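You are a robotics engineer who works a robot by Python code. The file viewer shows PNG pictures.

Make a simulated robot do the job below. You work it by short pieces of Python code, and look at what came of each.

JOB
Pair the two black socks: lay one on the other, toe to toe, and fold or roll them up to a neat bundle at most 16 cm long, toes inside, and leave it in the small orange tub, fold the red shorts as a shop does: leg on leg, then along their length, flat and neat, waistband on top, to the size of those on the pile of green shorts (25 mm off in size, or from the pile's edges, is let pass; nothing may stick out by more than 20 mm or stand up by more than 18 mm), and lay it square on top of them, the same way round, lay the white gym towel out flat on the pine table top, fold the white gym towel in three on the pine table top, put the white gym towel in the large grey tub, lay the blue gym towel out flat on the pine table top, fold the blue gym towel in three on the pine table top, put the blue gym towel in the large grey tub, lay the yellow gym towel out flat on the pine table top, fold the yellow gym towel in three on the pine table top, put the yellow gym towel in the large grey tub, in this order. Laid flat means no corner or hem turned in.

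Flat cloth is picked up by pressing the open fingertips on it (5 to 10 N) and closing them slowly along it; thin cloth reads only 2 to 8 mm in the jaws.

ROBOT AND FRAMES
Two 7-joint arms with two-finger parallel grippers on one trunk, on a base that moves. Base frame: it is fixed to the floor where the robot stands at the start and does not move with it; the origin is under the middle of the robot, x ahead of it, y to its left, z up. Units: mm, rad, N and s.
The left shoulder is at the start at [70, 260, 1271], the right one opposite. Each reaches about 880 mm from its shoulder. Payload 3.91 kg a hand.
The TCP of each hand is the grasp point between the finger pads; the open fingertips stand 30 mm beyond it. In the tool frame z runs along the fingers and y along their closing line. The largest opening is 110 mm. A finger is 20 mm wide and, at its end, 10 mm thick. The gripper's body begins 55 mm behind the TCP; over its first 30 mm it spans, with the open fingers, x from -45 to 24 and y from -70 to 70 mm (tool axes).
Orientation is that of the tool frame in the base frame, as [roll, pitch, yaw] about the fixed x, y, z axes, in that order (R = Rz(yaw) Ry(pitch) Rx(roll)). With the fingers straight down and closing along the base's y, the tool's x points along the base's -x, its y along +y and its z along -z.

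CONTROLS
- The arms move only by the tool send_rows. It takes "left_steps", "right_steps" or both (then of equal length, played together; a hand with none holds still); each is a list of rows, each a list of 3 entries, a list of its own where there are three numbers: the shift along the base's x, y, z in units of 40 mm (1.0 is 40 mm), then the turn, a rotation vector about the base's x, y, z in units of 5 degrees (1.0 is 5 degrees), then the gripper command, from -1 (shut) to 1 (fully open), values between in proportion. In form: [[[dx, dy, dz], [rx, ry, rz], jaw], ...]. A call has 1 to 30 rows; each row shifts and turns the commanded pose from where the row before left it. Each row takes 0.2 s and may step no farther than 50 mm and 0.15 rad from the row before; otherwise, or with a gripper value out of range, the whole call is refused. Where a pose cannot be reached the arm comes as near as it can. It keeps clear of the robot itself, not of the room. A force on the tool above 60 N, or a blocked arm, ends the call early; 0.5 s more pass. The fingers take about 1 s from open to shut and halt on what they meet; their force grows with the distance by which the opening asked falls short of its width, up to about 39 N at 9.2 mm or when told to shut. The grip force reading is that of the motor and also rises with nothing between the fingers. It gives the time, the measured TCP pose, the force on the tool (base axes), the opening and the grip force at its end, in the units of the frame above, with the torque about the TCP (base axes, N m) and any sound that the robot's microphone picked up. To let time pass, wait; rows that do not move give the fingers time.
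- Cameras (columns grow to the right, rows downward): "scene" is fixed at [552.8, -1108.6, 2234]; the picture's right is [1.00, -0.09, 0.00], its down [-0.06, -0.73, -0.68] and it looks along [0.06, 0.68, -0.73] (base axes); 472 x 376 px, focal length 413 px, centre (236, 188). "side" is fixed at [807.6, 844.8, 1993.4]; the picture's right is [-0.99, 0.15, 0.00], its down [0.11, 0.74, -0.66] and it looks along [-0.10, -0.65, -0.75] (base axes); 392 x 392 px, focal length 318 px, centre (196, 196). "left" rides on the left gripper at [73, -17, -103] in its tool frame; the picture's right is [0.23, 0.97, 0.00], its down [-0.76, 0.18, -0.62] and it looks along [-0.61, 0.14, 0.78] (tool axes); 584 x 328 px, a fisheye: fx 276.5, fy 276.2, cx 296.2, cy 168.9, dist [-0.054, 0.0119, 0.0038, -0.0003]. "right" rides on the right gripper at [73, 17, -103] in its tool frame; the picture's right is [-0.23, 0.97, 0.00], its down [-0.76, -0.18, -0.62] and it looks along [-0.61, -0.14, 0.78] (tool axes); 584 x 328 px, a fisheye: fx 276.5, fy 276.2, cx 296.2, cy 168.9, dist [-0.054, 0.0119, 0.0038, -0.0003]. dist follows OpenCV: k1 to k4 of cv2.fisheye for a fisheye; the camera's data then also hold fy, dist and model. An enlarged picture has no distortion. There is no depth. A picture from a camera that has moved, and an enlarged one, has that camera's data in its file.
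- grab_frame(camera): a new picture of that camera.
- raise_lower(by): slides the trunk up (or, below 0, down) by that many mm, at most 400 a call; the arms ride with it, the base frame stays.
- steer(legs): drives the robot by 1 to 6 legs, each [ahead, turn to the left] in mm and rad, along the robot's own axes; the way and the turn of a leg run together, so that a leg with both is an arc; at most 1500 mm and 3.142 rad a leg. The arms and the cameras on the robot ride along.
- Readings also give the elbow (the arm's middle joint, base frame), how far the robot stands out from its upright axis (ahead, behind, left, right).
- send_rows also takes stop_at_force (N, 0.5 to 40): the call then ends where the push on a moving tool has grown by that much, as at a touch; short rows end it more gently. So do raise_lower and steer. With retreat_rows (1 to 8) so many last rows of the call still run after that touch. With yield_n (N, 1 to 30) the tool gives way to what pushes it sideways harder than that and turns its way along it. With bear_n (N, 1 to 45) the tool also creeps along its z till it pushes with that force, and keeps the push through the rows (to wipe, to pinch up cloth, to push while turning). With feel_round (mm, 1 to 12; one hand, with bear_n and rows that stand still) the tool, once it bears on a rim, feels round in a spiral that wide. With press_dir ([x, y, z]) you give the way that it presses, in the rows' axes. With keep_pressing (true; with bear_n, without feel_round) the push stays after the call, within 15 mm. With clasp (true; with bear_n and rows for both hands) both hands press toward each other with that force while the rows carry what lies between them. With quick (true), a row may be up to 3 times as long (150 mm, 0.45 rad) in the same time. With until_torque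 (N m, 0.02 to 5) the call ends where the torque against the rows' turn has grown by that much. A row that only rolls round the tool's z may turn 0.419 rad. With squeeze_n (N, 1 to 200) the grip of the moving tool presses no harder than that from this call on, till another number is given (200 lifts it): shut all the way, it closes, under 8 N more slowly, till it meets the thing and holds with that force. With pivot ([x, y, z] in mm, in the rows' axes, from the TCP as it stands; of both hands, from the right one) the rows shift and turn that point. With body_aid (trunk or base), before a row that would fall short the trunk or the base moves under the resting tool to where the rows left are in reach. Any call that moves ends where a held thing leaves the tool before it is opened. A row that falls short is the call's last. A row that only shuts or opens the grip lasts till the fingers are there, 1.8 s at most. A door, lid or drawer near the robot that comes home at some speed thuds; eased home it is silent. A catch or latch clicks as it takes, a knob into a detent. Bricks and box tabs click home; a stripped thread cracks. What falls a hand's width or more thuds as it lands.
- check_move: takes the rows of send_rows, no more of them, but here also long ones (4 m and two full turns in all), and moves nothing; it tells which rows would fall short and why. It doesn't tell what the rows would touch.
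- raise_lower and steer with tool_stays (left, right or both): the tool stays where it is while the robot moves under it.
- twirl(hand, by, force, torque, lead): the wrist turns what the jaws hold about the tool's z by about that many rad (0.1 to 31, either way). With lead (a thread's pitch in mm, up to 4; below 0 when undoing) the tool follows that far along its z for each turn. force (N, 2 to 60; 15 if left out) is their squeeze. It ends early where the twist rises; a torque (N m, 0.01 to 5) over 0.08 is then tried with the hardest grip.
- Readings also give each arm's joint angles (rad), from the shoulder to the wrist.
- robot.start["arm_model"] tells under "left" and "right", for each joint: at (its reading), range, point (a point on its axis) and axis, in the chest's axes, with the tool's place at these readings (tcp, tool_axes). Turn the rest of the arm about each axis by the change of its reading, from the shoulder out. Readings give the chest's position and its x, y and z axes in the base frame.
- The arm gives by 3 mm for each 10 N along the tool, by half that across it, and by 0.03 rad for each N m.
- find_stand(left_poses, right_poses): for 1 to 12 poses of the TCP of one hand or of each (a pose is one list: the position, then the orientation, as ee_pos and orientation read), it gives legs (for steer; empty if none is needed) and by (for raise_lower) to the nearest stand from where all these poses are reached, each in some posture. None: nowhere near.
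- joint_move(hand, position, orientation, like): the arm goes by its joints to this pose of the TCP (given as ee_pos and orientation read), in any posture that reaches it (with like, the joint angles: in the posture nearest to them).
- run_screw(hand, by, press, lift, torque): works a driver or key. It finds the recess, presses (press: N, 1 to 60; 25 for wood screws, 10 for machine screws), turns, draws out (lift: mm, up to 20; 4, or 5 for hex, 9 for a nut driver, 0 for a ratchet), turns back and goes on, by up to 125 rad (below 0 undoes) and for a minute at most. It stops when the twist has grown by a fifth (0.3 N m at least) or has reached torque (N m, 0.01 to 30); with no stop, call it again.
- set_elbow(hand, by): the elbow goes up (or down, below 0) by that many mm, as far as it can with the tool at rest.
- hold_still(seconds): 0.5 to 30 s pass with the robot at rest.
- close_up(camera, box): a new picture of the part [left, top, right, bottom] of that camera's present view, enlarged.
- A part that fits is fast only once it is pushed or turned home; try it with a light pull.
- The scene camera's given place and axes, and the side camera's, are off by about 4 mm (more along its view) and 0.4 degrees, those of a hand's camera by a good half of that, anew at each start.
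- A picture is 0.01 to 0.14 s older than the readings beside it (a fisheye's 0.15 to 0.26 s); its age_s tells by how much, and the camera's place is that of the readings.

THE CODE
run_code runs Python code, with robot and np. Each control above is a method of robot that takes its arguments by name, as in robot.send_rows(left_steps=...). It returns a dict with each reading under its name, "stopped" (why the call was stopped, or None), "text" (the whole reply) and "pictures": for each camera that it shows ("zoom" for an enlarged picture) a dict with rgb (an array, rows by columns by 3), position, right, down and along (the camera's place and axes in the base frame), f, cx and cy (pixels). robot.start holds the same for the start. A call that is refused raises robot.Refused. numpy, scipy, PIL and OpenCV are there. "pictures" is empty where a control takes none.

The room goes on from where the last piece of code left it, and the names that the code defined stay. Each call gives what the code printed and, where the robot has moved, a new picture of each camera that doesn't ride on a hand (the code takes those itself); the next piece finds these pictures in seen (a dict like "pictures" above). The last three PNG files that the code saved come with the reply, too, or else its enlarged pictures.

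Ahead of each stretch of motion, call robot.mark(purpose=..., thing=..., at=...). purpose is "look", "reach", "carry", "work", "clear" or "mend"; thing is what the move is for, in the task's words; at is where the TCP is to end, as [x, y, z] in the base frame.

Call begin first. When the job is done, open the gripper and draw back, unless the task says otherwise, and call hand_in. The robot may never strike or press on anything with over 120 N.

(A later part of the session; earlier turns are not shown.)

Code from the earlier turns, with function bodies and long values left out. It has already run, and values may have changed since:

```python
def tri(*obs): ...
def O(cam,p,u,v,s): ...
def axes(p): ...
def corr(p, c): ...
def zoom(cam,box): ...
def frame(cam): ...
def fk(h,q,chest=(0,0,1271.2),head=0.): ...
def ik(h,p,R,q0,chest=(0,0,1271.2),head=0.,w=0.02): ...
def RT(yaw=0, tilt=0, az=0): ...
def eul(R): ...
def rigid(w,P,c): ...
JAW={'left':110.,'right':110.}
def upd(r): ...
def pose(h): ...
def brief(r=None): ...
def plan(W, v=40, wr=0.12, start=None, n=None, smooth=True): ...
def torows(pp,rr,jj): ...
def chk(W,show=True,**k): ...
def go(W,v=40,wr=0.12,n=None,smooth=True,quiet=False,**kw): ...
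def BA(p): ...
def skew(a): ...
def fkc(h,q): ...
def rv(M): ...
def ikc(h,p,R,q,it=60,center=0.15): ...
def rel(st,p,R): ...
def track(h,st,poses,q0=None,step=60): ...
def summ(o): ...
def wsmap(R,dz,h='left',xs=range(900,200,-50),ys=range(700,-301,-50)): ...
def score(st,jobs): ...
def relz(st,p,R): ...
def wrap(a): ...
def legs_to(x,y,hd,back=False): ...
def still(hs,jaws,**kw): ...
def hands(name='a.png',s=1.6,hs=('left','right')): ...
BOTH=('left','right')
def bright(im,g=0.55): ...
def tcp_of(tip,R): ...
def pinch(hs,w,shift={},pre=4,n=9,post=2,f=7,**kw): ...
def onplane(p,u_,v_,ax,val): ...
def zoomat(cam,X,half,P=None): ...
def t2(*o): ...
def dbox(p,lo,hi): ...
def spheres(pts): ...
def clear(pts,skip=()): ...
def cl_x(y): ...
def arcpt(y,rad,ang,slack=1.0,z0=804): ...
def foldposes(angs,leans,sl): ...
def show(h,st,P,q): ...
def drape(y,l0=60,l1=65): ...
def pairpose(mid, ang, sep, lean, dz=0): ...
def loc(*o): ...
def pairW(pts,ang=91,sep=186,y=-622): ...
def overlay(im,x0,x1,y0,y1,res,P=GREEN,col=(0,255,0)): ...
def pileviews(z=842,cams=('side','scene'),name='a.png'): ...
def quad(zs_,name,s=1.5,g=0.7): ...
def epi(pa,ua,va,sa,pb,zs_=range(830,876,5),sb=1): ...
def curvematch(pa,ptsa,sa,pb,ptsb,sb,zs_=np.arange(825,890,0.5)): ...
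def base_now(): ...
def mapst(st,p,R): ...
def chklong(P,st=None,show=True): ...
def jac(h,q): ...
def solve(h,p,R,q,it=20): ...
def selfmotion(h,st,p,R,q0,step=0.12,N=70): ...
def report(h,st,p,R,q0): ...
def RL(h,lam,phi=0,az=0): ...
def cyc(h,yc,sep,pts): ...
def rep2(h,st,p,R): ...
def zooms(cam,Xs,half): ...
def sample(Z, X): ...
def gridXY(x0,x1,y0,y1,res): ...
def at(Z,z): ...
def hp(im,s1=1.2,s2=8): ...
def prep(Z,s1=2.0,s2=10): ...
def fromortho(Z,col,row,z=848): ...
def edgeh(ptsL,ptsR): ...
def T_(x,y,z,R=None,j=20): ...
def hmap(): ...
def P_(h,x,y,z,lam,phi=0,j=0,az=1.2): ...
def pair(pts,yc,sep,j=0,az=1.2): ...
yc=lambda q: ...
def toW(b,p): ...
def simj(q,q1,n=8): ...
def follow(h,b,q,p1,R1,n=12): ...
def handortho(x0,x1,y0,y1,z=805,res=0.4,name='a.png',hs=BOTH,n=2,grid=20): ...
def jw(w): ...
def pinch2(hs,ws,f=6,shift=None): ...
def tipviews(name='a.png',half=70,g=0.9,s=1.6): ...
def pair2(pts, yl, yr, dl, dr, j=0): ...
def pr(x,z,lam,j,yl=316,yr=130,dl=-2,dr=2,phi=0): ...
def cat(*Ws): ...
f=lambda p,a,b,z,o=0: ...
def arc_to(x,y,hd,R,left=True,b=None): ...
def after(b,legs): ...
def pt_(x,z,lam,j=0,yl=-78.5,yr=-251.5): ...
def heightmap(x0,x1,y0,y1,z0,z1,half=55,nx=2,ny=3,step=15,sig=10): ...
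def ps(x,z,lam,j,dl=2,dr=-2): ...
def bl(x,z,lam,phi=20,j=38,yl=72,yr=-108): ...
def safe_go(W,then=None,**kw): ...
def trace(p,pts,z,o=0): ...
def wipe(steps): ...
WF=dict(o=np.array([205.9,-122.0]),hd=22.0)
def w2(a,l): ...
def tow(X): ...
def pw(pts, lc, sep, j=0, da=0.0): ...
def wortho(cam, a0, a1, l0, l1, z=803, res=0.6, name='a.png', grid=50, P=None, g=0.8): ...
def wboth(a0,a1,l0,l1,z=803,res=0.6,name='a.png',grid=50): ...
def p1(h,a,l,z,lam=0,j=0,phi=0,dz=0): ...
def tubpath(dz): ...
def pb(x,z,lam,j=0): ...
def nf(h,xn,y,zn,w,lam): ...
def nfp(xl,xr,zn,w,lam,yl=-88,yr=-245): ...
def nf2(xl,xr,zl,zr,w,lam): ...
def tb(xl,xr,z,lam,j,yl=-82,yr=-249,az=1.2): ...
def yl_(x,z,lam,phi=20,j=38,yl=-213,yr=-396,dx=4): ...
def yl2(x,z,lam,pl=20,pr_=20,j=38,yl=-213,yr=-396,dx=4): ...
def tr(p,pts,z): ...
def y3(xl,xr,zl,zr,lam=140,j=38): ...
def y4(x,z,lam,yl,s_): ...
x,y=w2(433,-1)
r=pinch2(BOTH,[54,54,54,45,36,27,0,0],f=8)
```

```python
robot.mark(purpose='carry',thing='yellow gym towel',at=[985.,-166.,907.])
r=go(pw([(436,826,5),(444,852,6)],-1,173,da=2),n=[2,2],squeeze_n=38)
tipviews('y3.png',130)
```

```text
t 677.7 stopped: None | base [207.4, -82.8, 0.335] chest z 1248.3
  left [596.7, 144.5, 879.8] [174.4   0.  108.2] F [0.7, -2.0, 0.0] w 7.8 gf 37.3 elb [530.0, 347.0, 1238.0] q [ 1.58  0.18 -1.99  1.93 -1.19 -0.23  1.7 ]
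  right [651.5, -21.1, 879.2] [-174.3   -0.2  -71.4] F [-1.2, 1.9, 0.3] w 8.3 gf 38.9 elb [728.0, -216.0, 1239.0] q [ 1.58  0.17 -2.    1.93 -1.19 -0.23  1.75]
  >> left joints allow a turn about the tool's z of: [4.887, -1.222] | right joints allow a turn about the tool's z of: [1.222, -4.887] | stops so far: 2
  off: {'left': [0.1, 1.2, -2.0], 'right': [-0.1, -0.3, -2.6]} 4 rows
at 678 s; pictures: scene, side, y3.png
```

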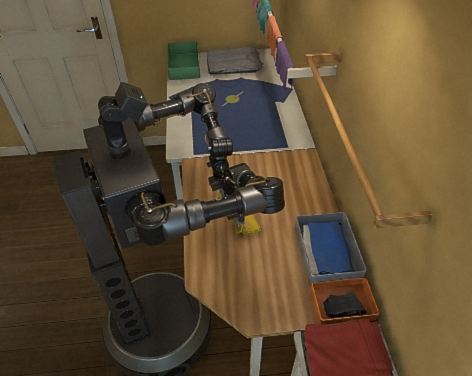

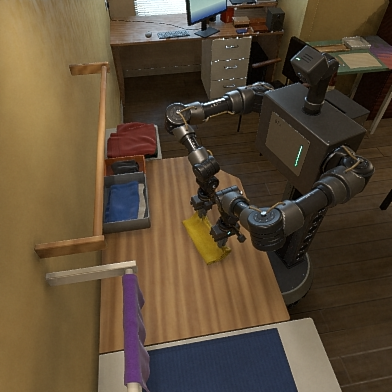

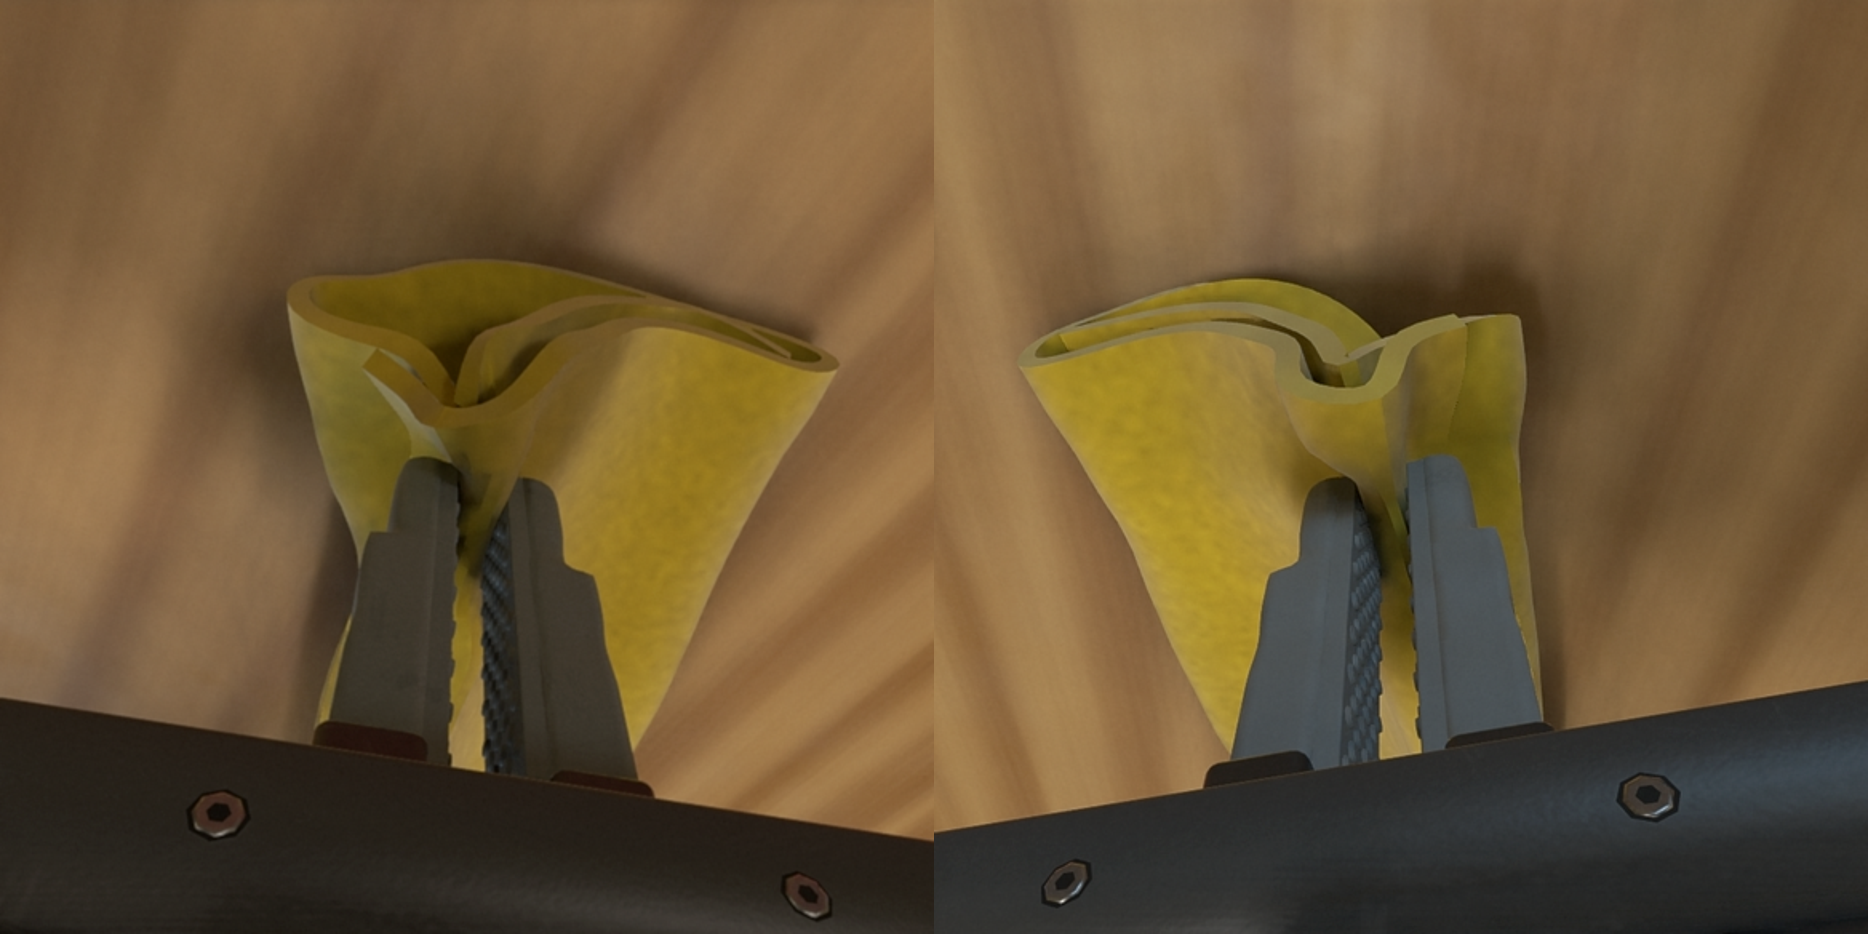

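```python
xl,yl=w2(455,110); xr,yr=w2(455,-110)
Z=[zoomat('side',[xl,yl,825],26),zoomat('scene',[xr,yr,825],30)]
quad(Z,'y4.png',2.0,0.9)
tipviews('y5.png',85)
```

```text
at 678 s; pictures: y4.png, y5.png
```

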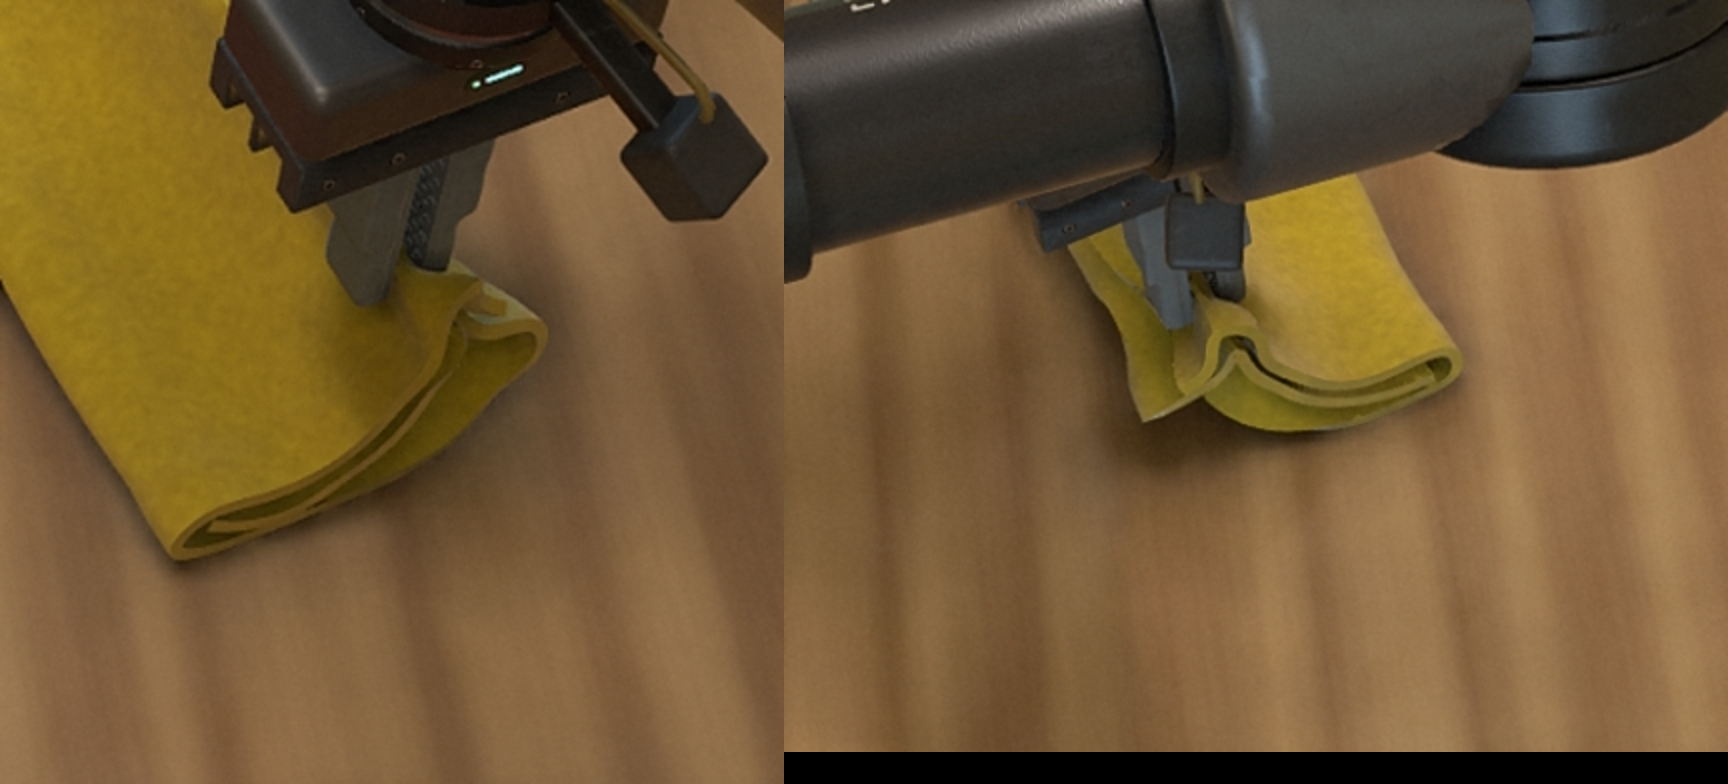

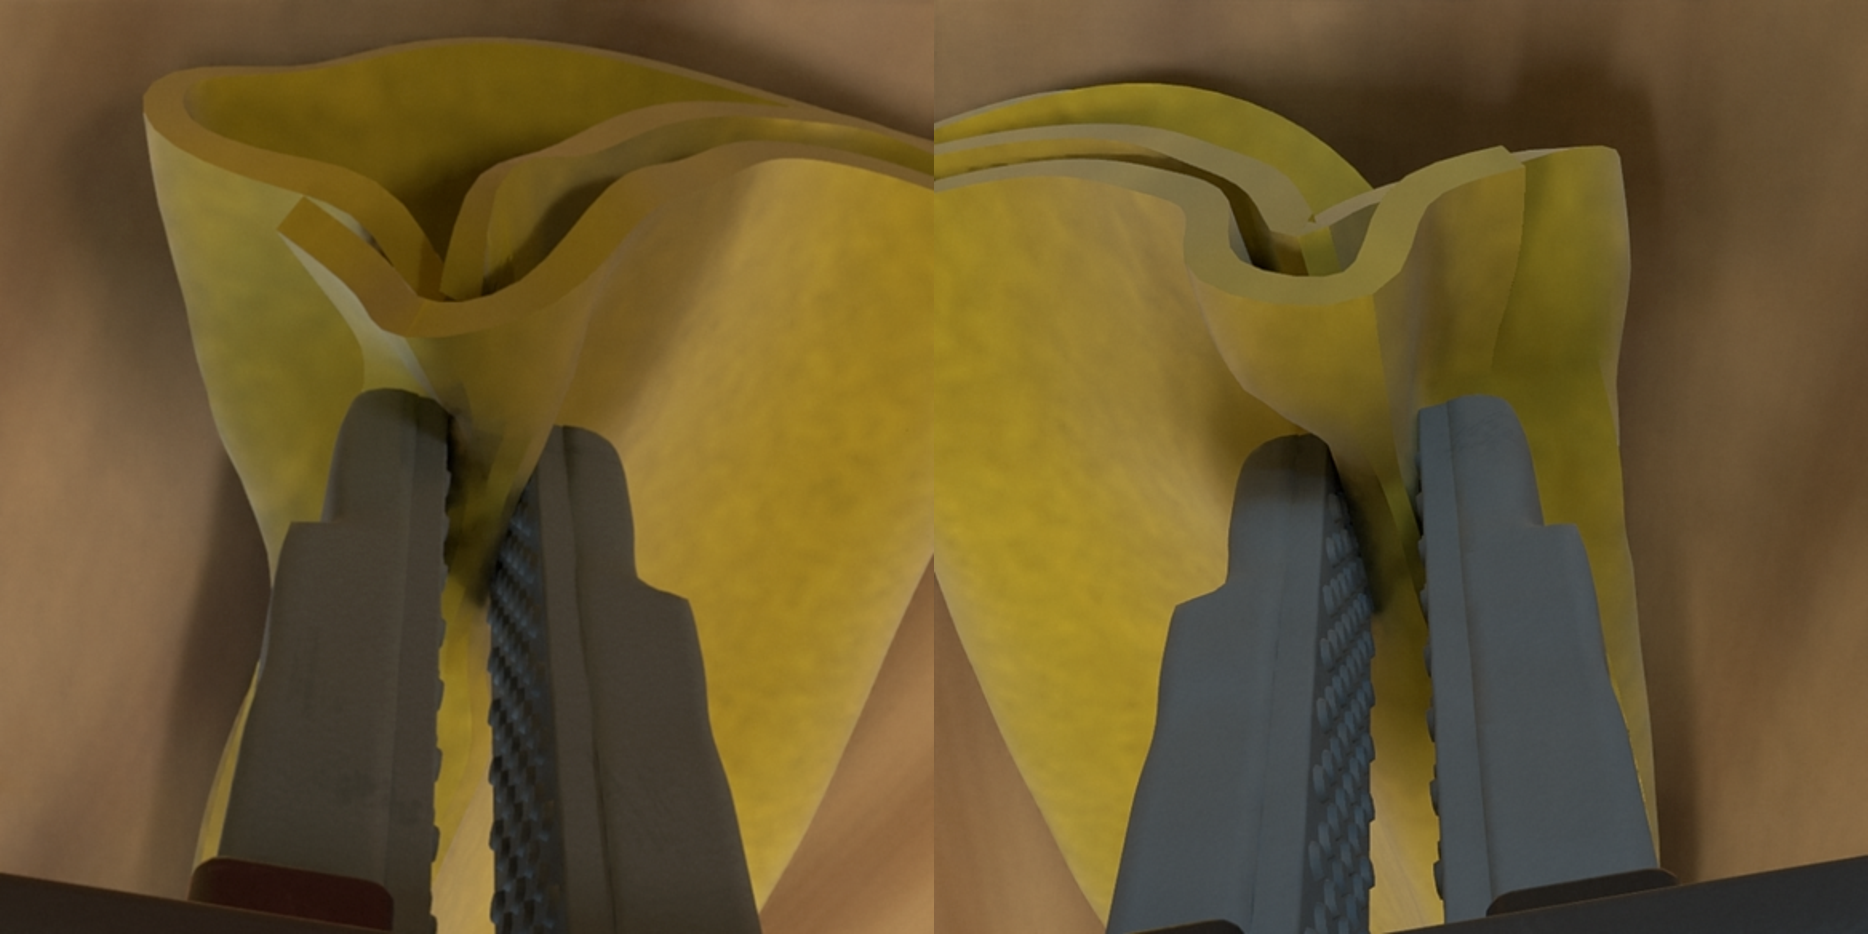

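```python
xl,yl=w2(435,122)
Z=[zoomat('left',[xl,yl,828],48),zoomat('side',[xl,yl,828],13)]
quad(Z,'y4.png',1.7,0.55)
```

```text
at 678 s; pictures: y4.png
```

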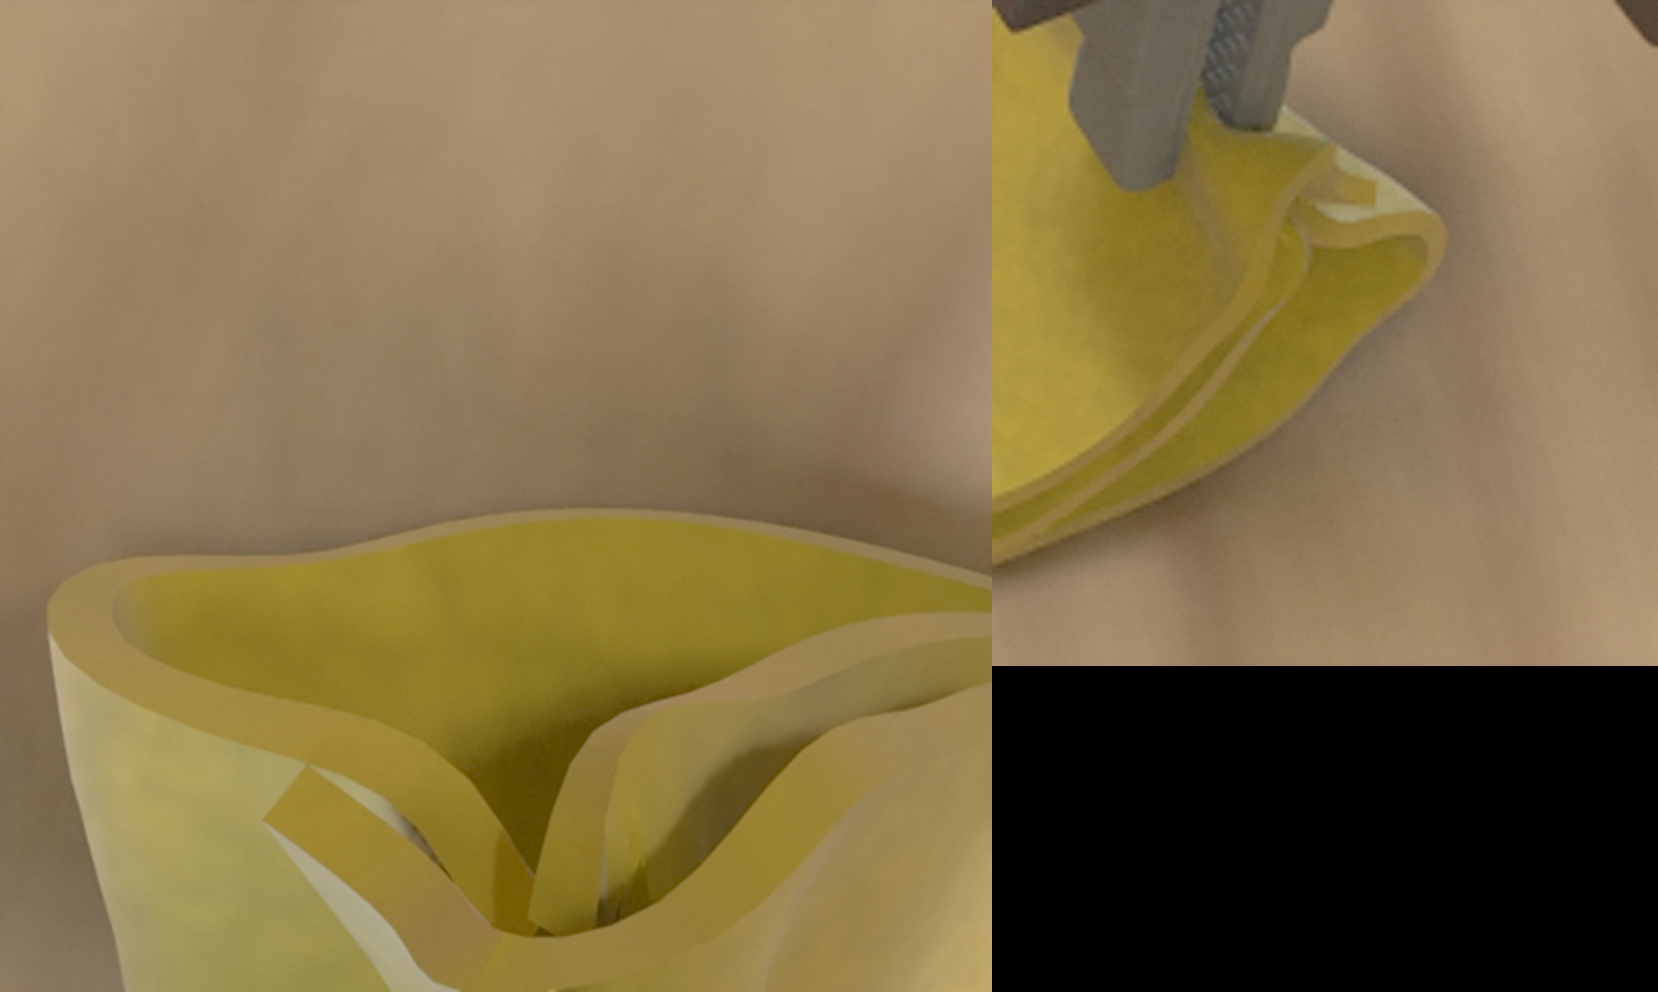

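```python
xr,yr=w2(440,-125)
Z=[zoomat('right',[xr,yr,835],55),zoomat('scene',[xr,yr,828],16)]
quad(Z,'y4.png',1.7,0.55)
wboth(360,580,-170,170,z=825,res=0.45,name='y0.png')
```

```text
at 678 s; pictures: y4.png, y0.png
```

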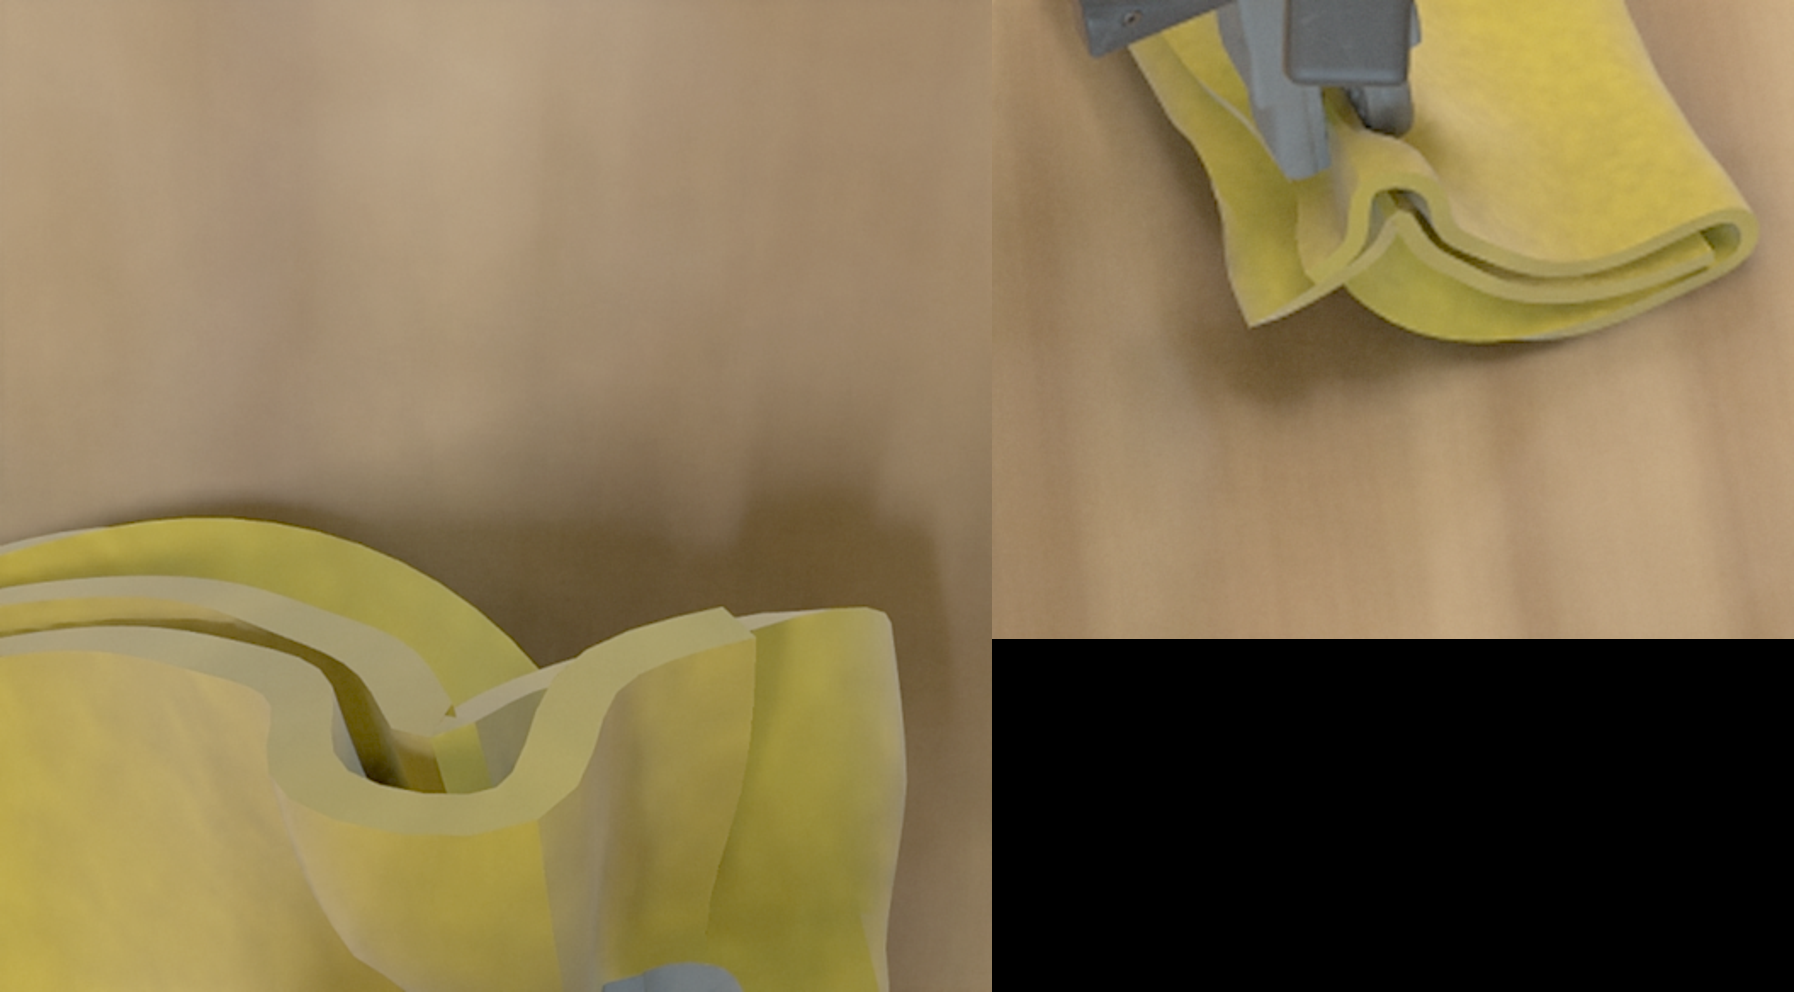

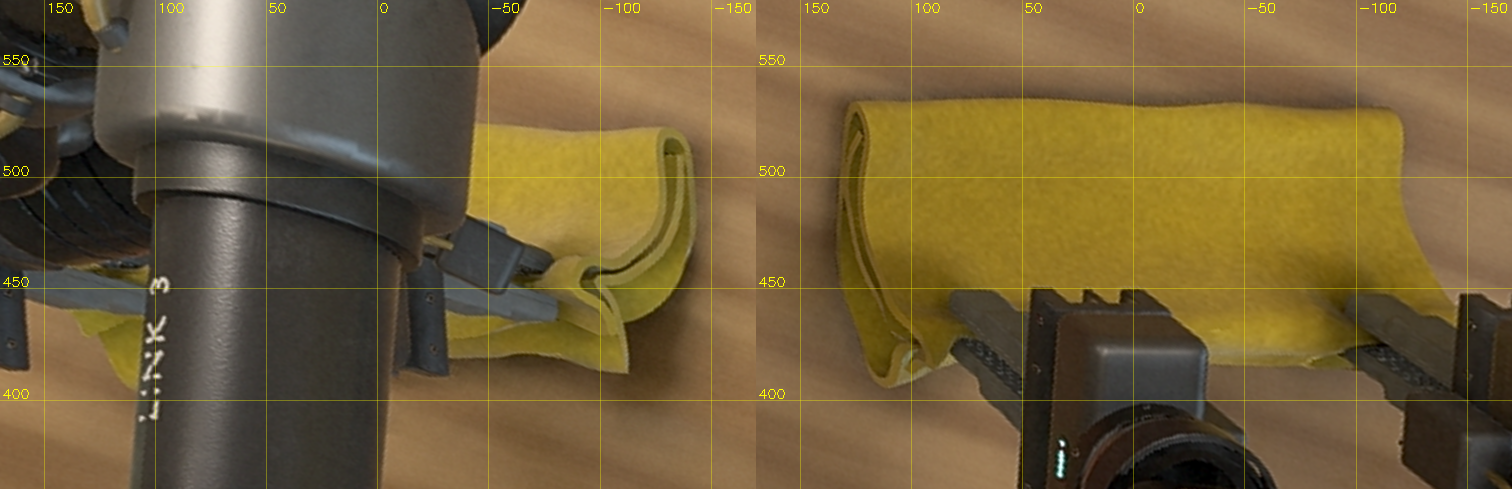

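```python
x,y=w2(410,-1); robot.mark(purpose='mend',thing='yellow gym towel',at=[float(x),float(y),840.])
r=go(pw([(437,828,4),(432,813,3)],-1,174,da=2),n=[2,2],squeeze_n=200)
hd=np.radians(WF['hd']); sh=-23*np.array([np.cos(hd),np.sin(hd),0])
ws=[0,0,16,24,32,40,48,54,54]; weff=[8,8,16,24,32,40,48,54,54]
kw={}
for h in BOTH:
    kw[h+'_steps']=[[(sh*(weff[i]-weff[max(i-1,0)])/46/40).tolist(),[0,0,0],jw(w)] for i,w in enumerate(ws)]; JAW[h]=54
r=upd(robot.send_rows(bear_n=5,**kw)); brief(r)
tipviews('y3.png',150)
wboth(330,580,-170,170,z=812,res=0.45,name='y0.png')
```

```text
t 679.2 stopped: None | base [207.4, -82.8, 0.335] chest z 1248.5
  left [586.3, 139.7, 842.8] [176.6  -0.2 108.6] F [1.0, -1.4, 3.0] w 7.5 gf 37.4 elb [530.0, 342.0, 1207.0] q [ 1.5   0.17 -2.01  1.87 -1.16 -0.26  1.66]
  right [642.0, -24.1, 843.8] [-176.6    0.   -71.7] F [-0.9, 2.0, 3.0] w 8.3 gf 38.6 elb [726.0, -216.0, 1209.0] q [ 1.5   0.16 -2.02  1.87 -1.16 -0.26  1.7 ]
  >> left joints allow a turn about the tool's z of: [4.712, -1.396] | right joints allow a turn about the tool's z of: [1.396, -4.887] | stops so far: 2
  off: {'left': [-0.3, -0.6, -0.2], 'right': [0.1, 0.6, 0.8]} 4 rows
t 681.3 stopped: None | base [207.4, -82.8, 0.335] chest z 1248.4
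  left [564.7, 132.9, 842.4] [176.6  -0.2 108.9] F [0.9, 0.0, 2.3] w 53.8 gf 0.1 elb [531.0, 340.0, 1203.0] q [ 1.48  0.17 -2.01  1.94 -1.18 -0.3   1.74]
  right [620.7, -32.3, 842.9] [-176.6    0.2  -71.8] F [0.3, 0.3, 2.3] w 53.6 gf 0.1 elb [725.0, -215.0, 1204.0] q [ 1.49  0.16 -2.02  1.95 -1.18 -0.3   1.78]
  >> left joints allow a turn about the tool's z of: [4.887, -1.222] | right joints allow a turn about the tool's z of: [1.222, -4.887] | stops so far: 2
at 681 s; pictures: scene, side, y3.png, y0.png
```

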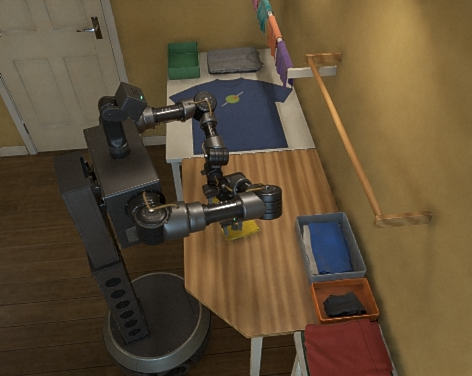

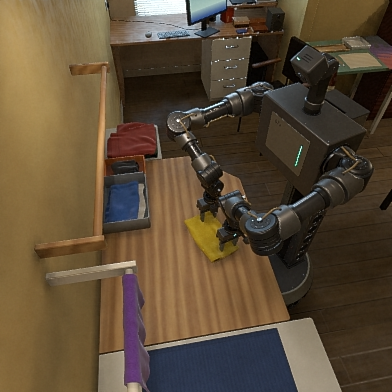

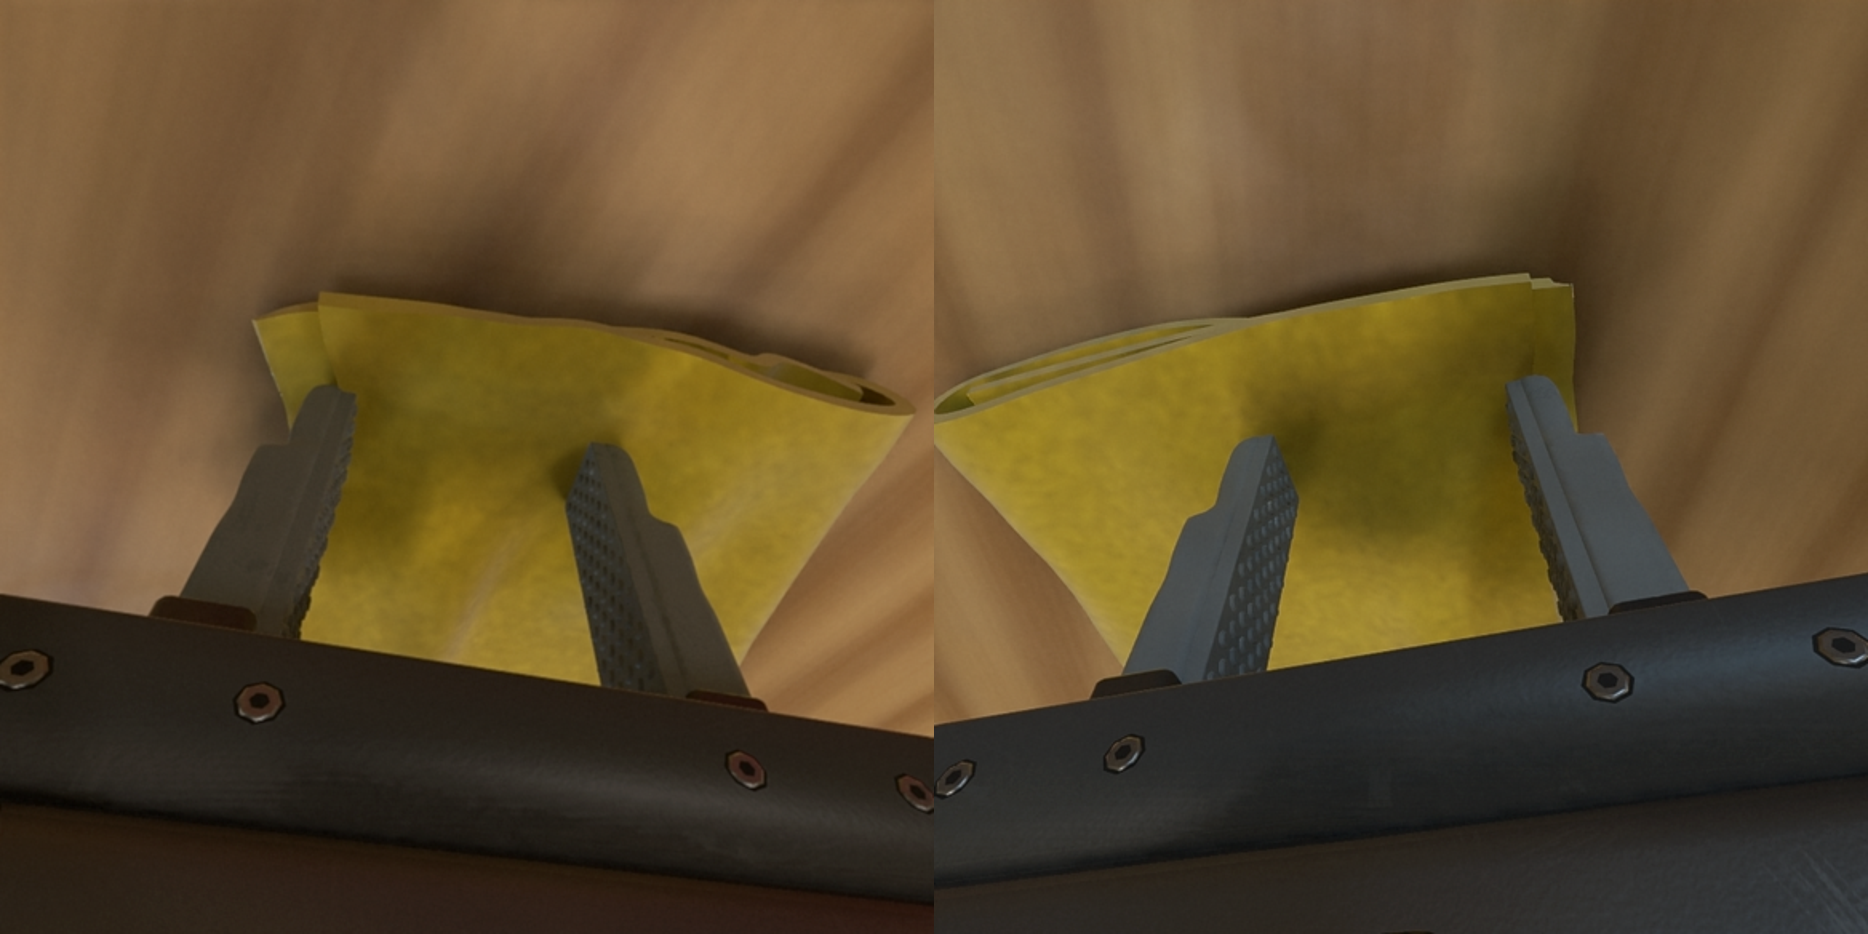

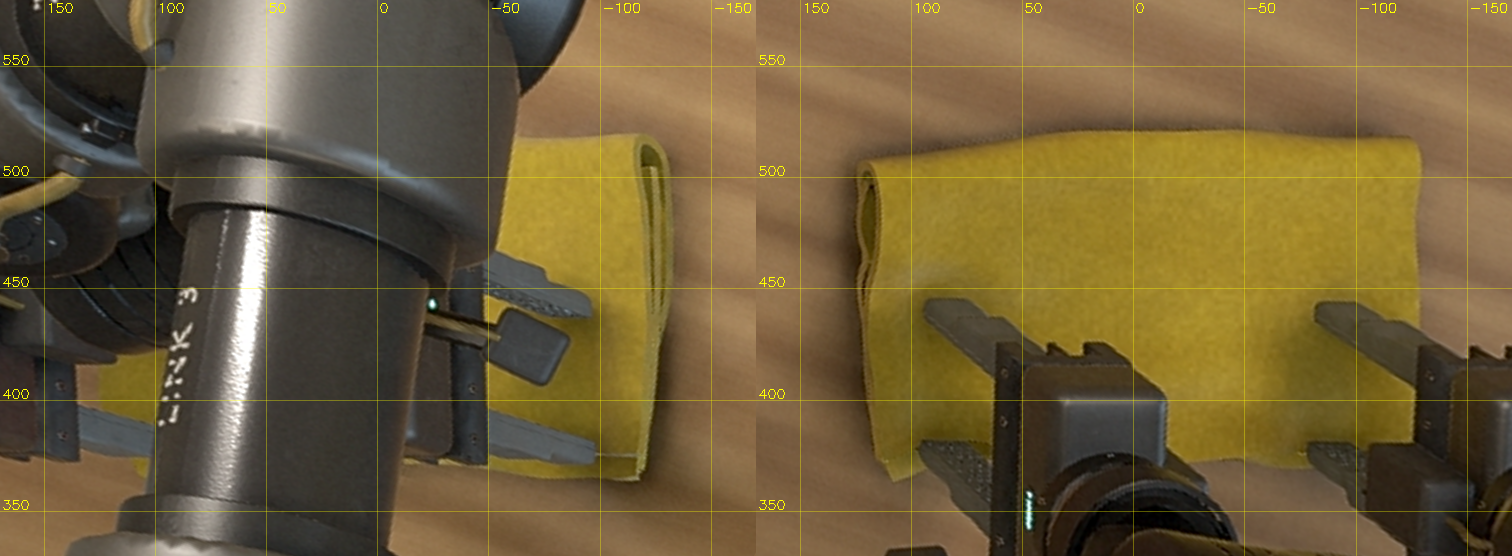

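```python
xl,yl=w2(440,120); xr,yr=w2(440,-122)
Z=[zoomat('side',[xl,yl,810],22),zoomat('scene',[xr,yr,810],24)]
quad(Z,'y4.png',2.2,0.7)
xl,yl=w2(470,120)
Z=[zoomat('left',[xl,yl,810],55),zoomat('left',[*w2(385,118),810],55)]
quad(Z,'y5.png',1.6,0.6)
```

```text
at 681 s; pictures: y4.png, y5.png
```

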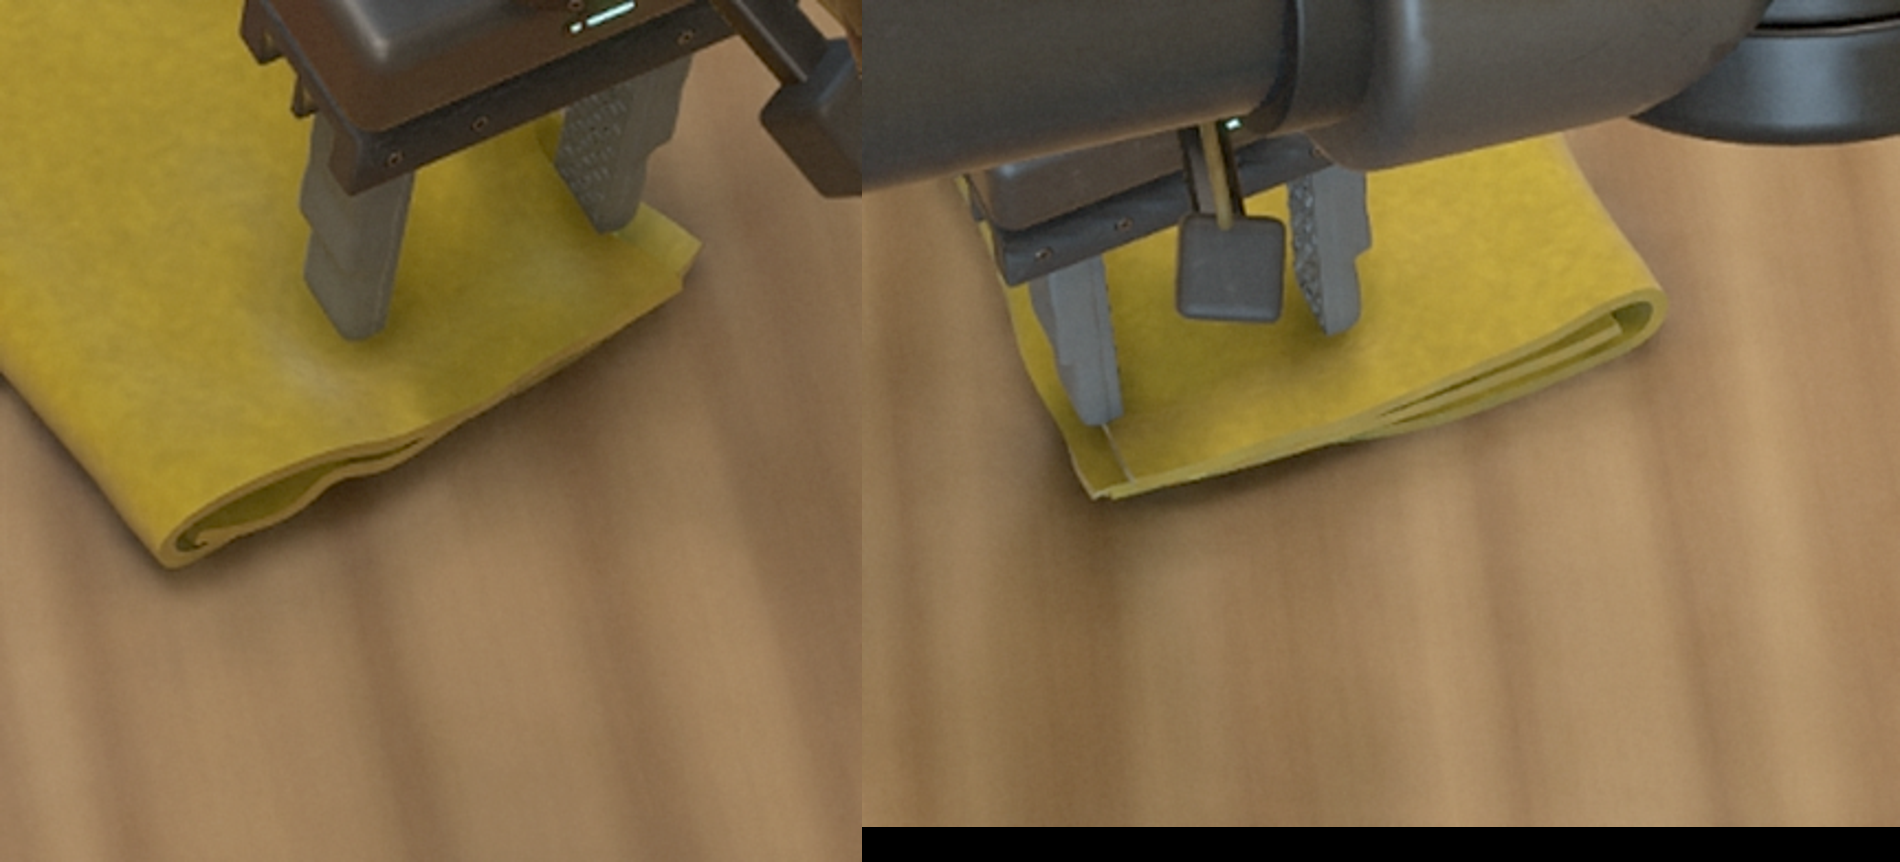

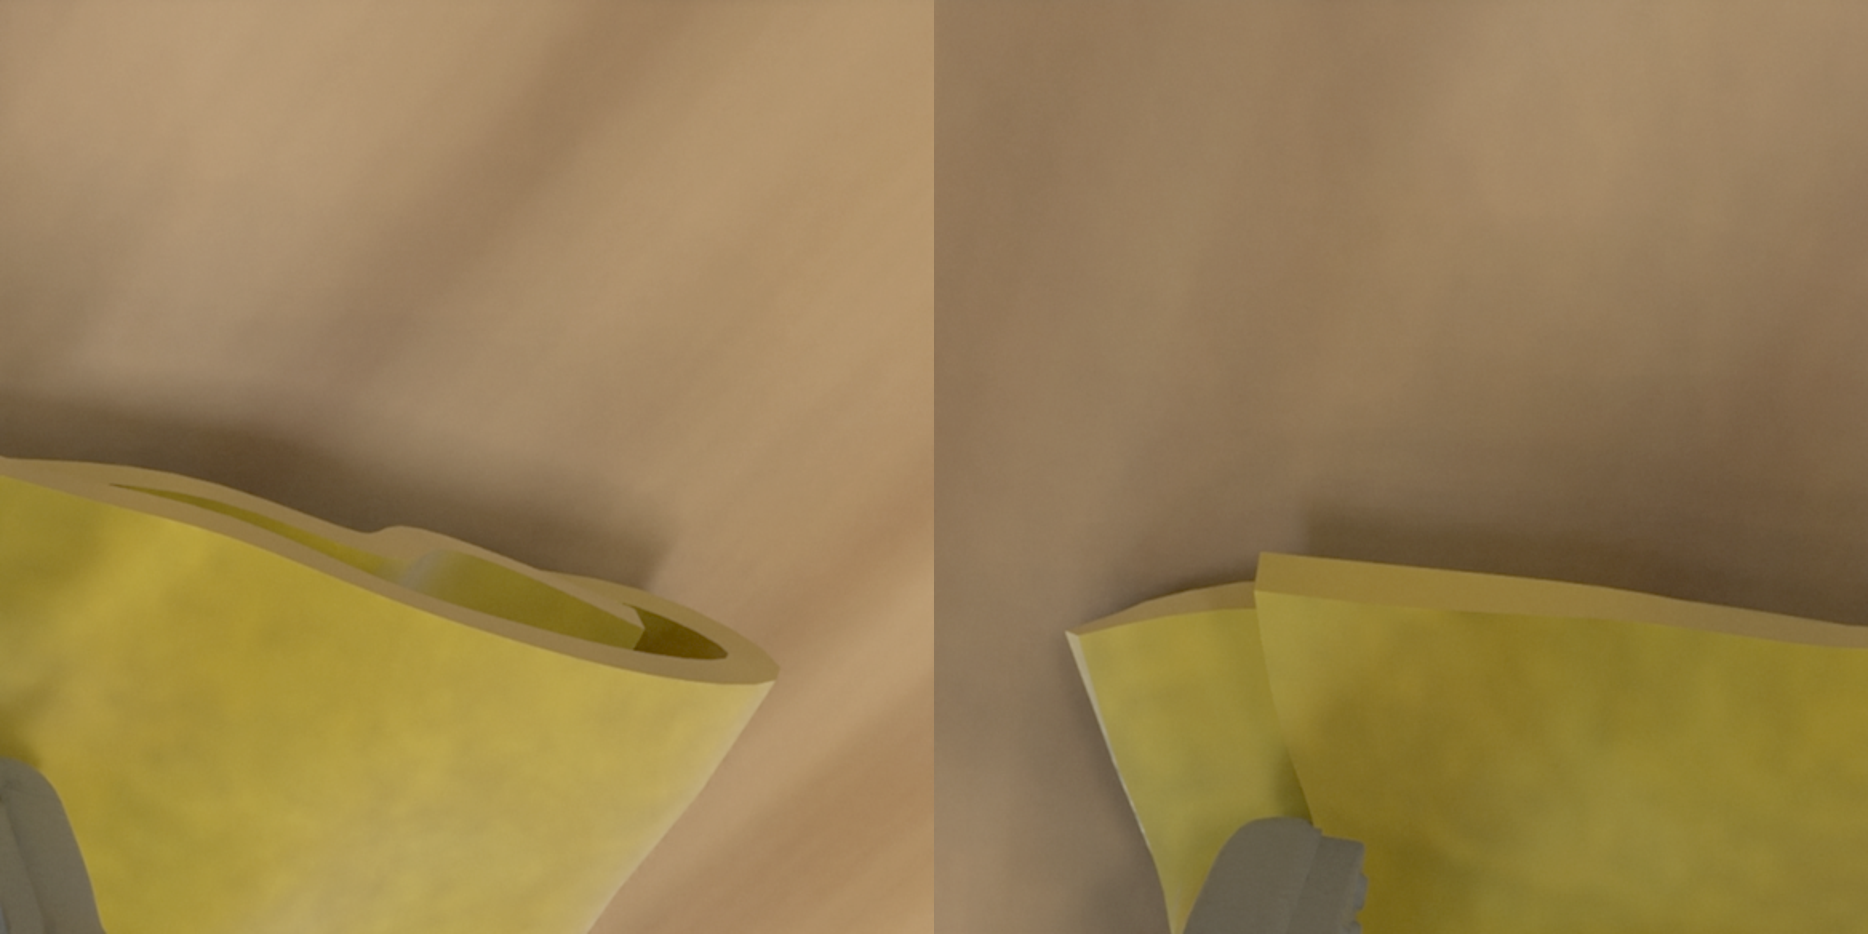

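```python
x,y=w2(419,-1); robot.mark(purpose='mend',thing='yellow gym towel',at=[float(x),float(y),846.])
r=go(pw([(410,828,2,0,54),(419,829,1,0,70),(419,818,1,0,70)],-1,172,da=0),n=[2,2,2],smooth=False)
tipviews('y3.png',150)
wboth(330,580,-170,170,z=812,res=0.45,name='y0.png')
```

```text
t 682.8 stopped: None | base [207.4, -82.8, 0.335] chest z 1248.4
  left [575.1, 134.8, 847.8] [179.2   0.  109.1] F [0.1, -0.1, 0.5] w 70.2 gf 0.0 elb [529.0, 344.0, 1207.0] q [ 1.49  0.18 -1.99  1.89 -1.18 -0.22  1.69]
  right [631.2, -27.7, 847.6] [-1.792e+02 -1.000e-01 -7.070e+01] F [-0.6, 0.1, 0.7] w 69.7 gf 0.1 elb [726.0, -218.0, 1209.0] q [ 1.5   0.17 -2.    1.89 -1.17 -0.22  1.7 ]
  >> left joints allow a turn about the tool's z of: [4.887, -1.396] | right joints allow a turn about the tool's z of: [1.222, -4.887] | stops so far: 2
  off: {'left': [0.4, -0.3, -0.2], 'right': [-0.0, -0.3, -0.4]} 6 rows
at 683 s; pictures: scene, side, y3.png, y0.png
```

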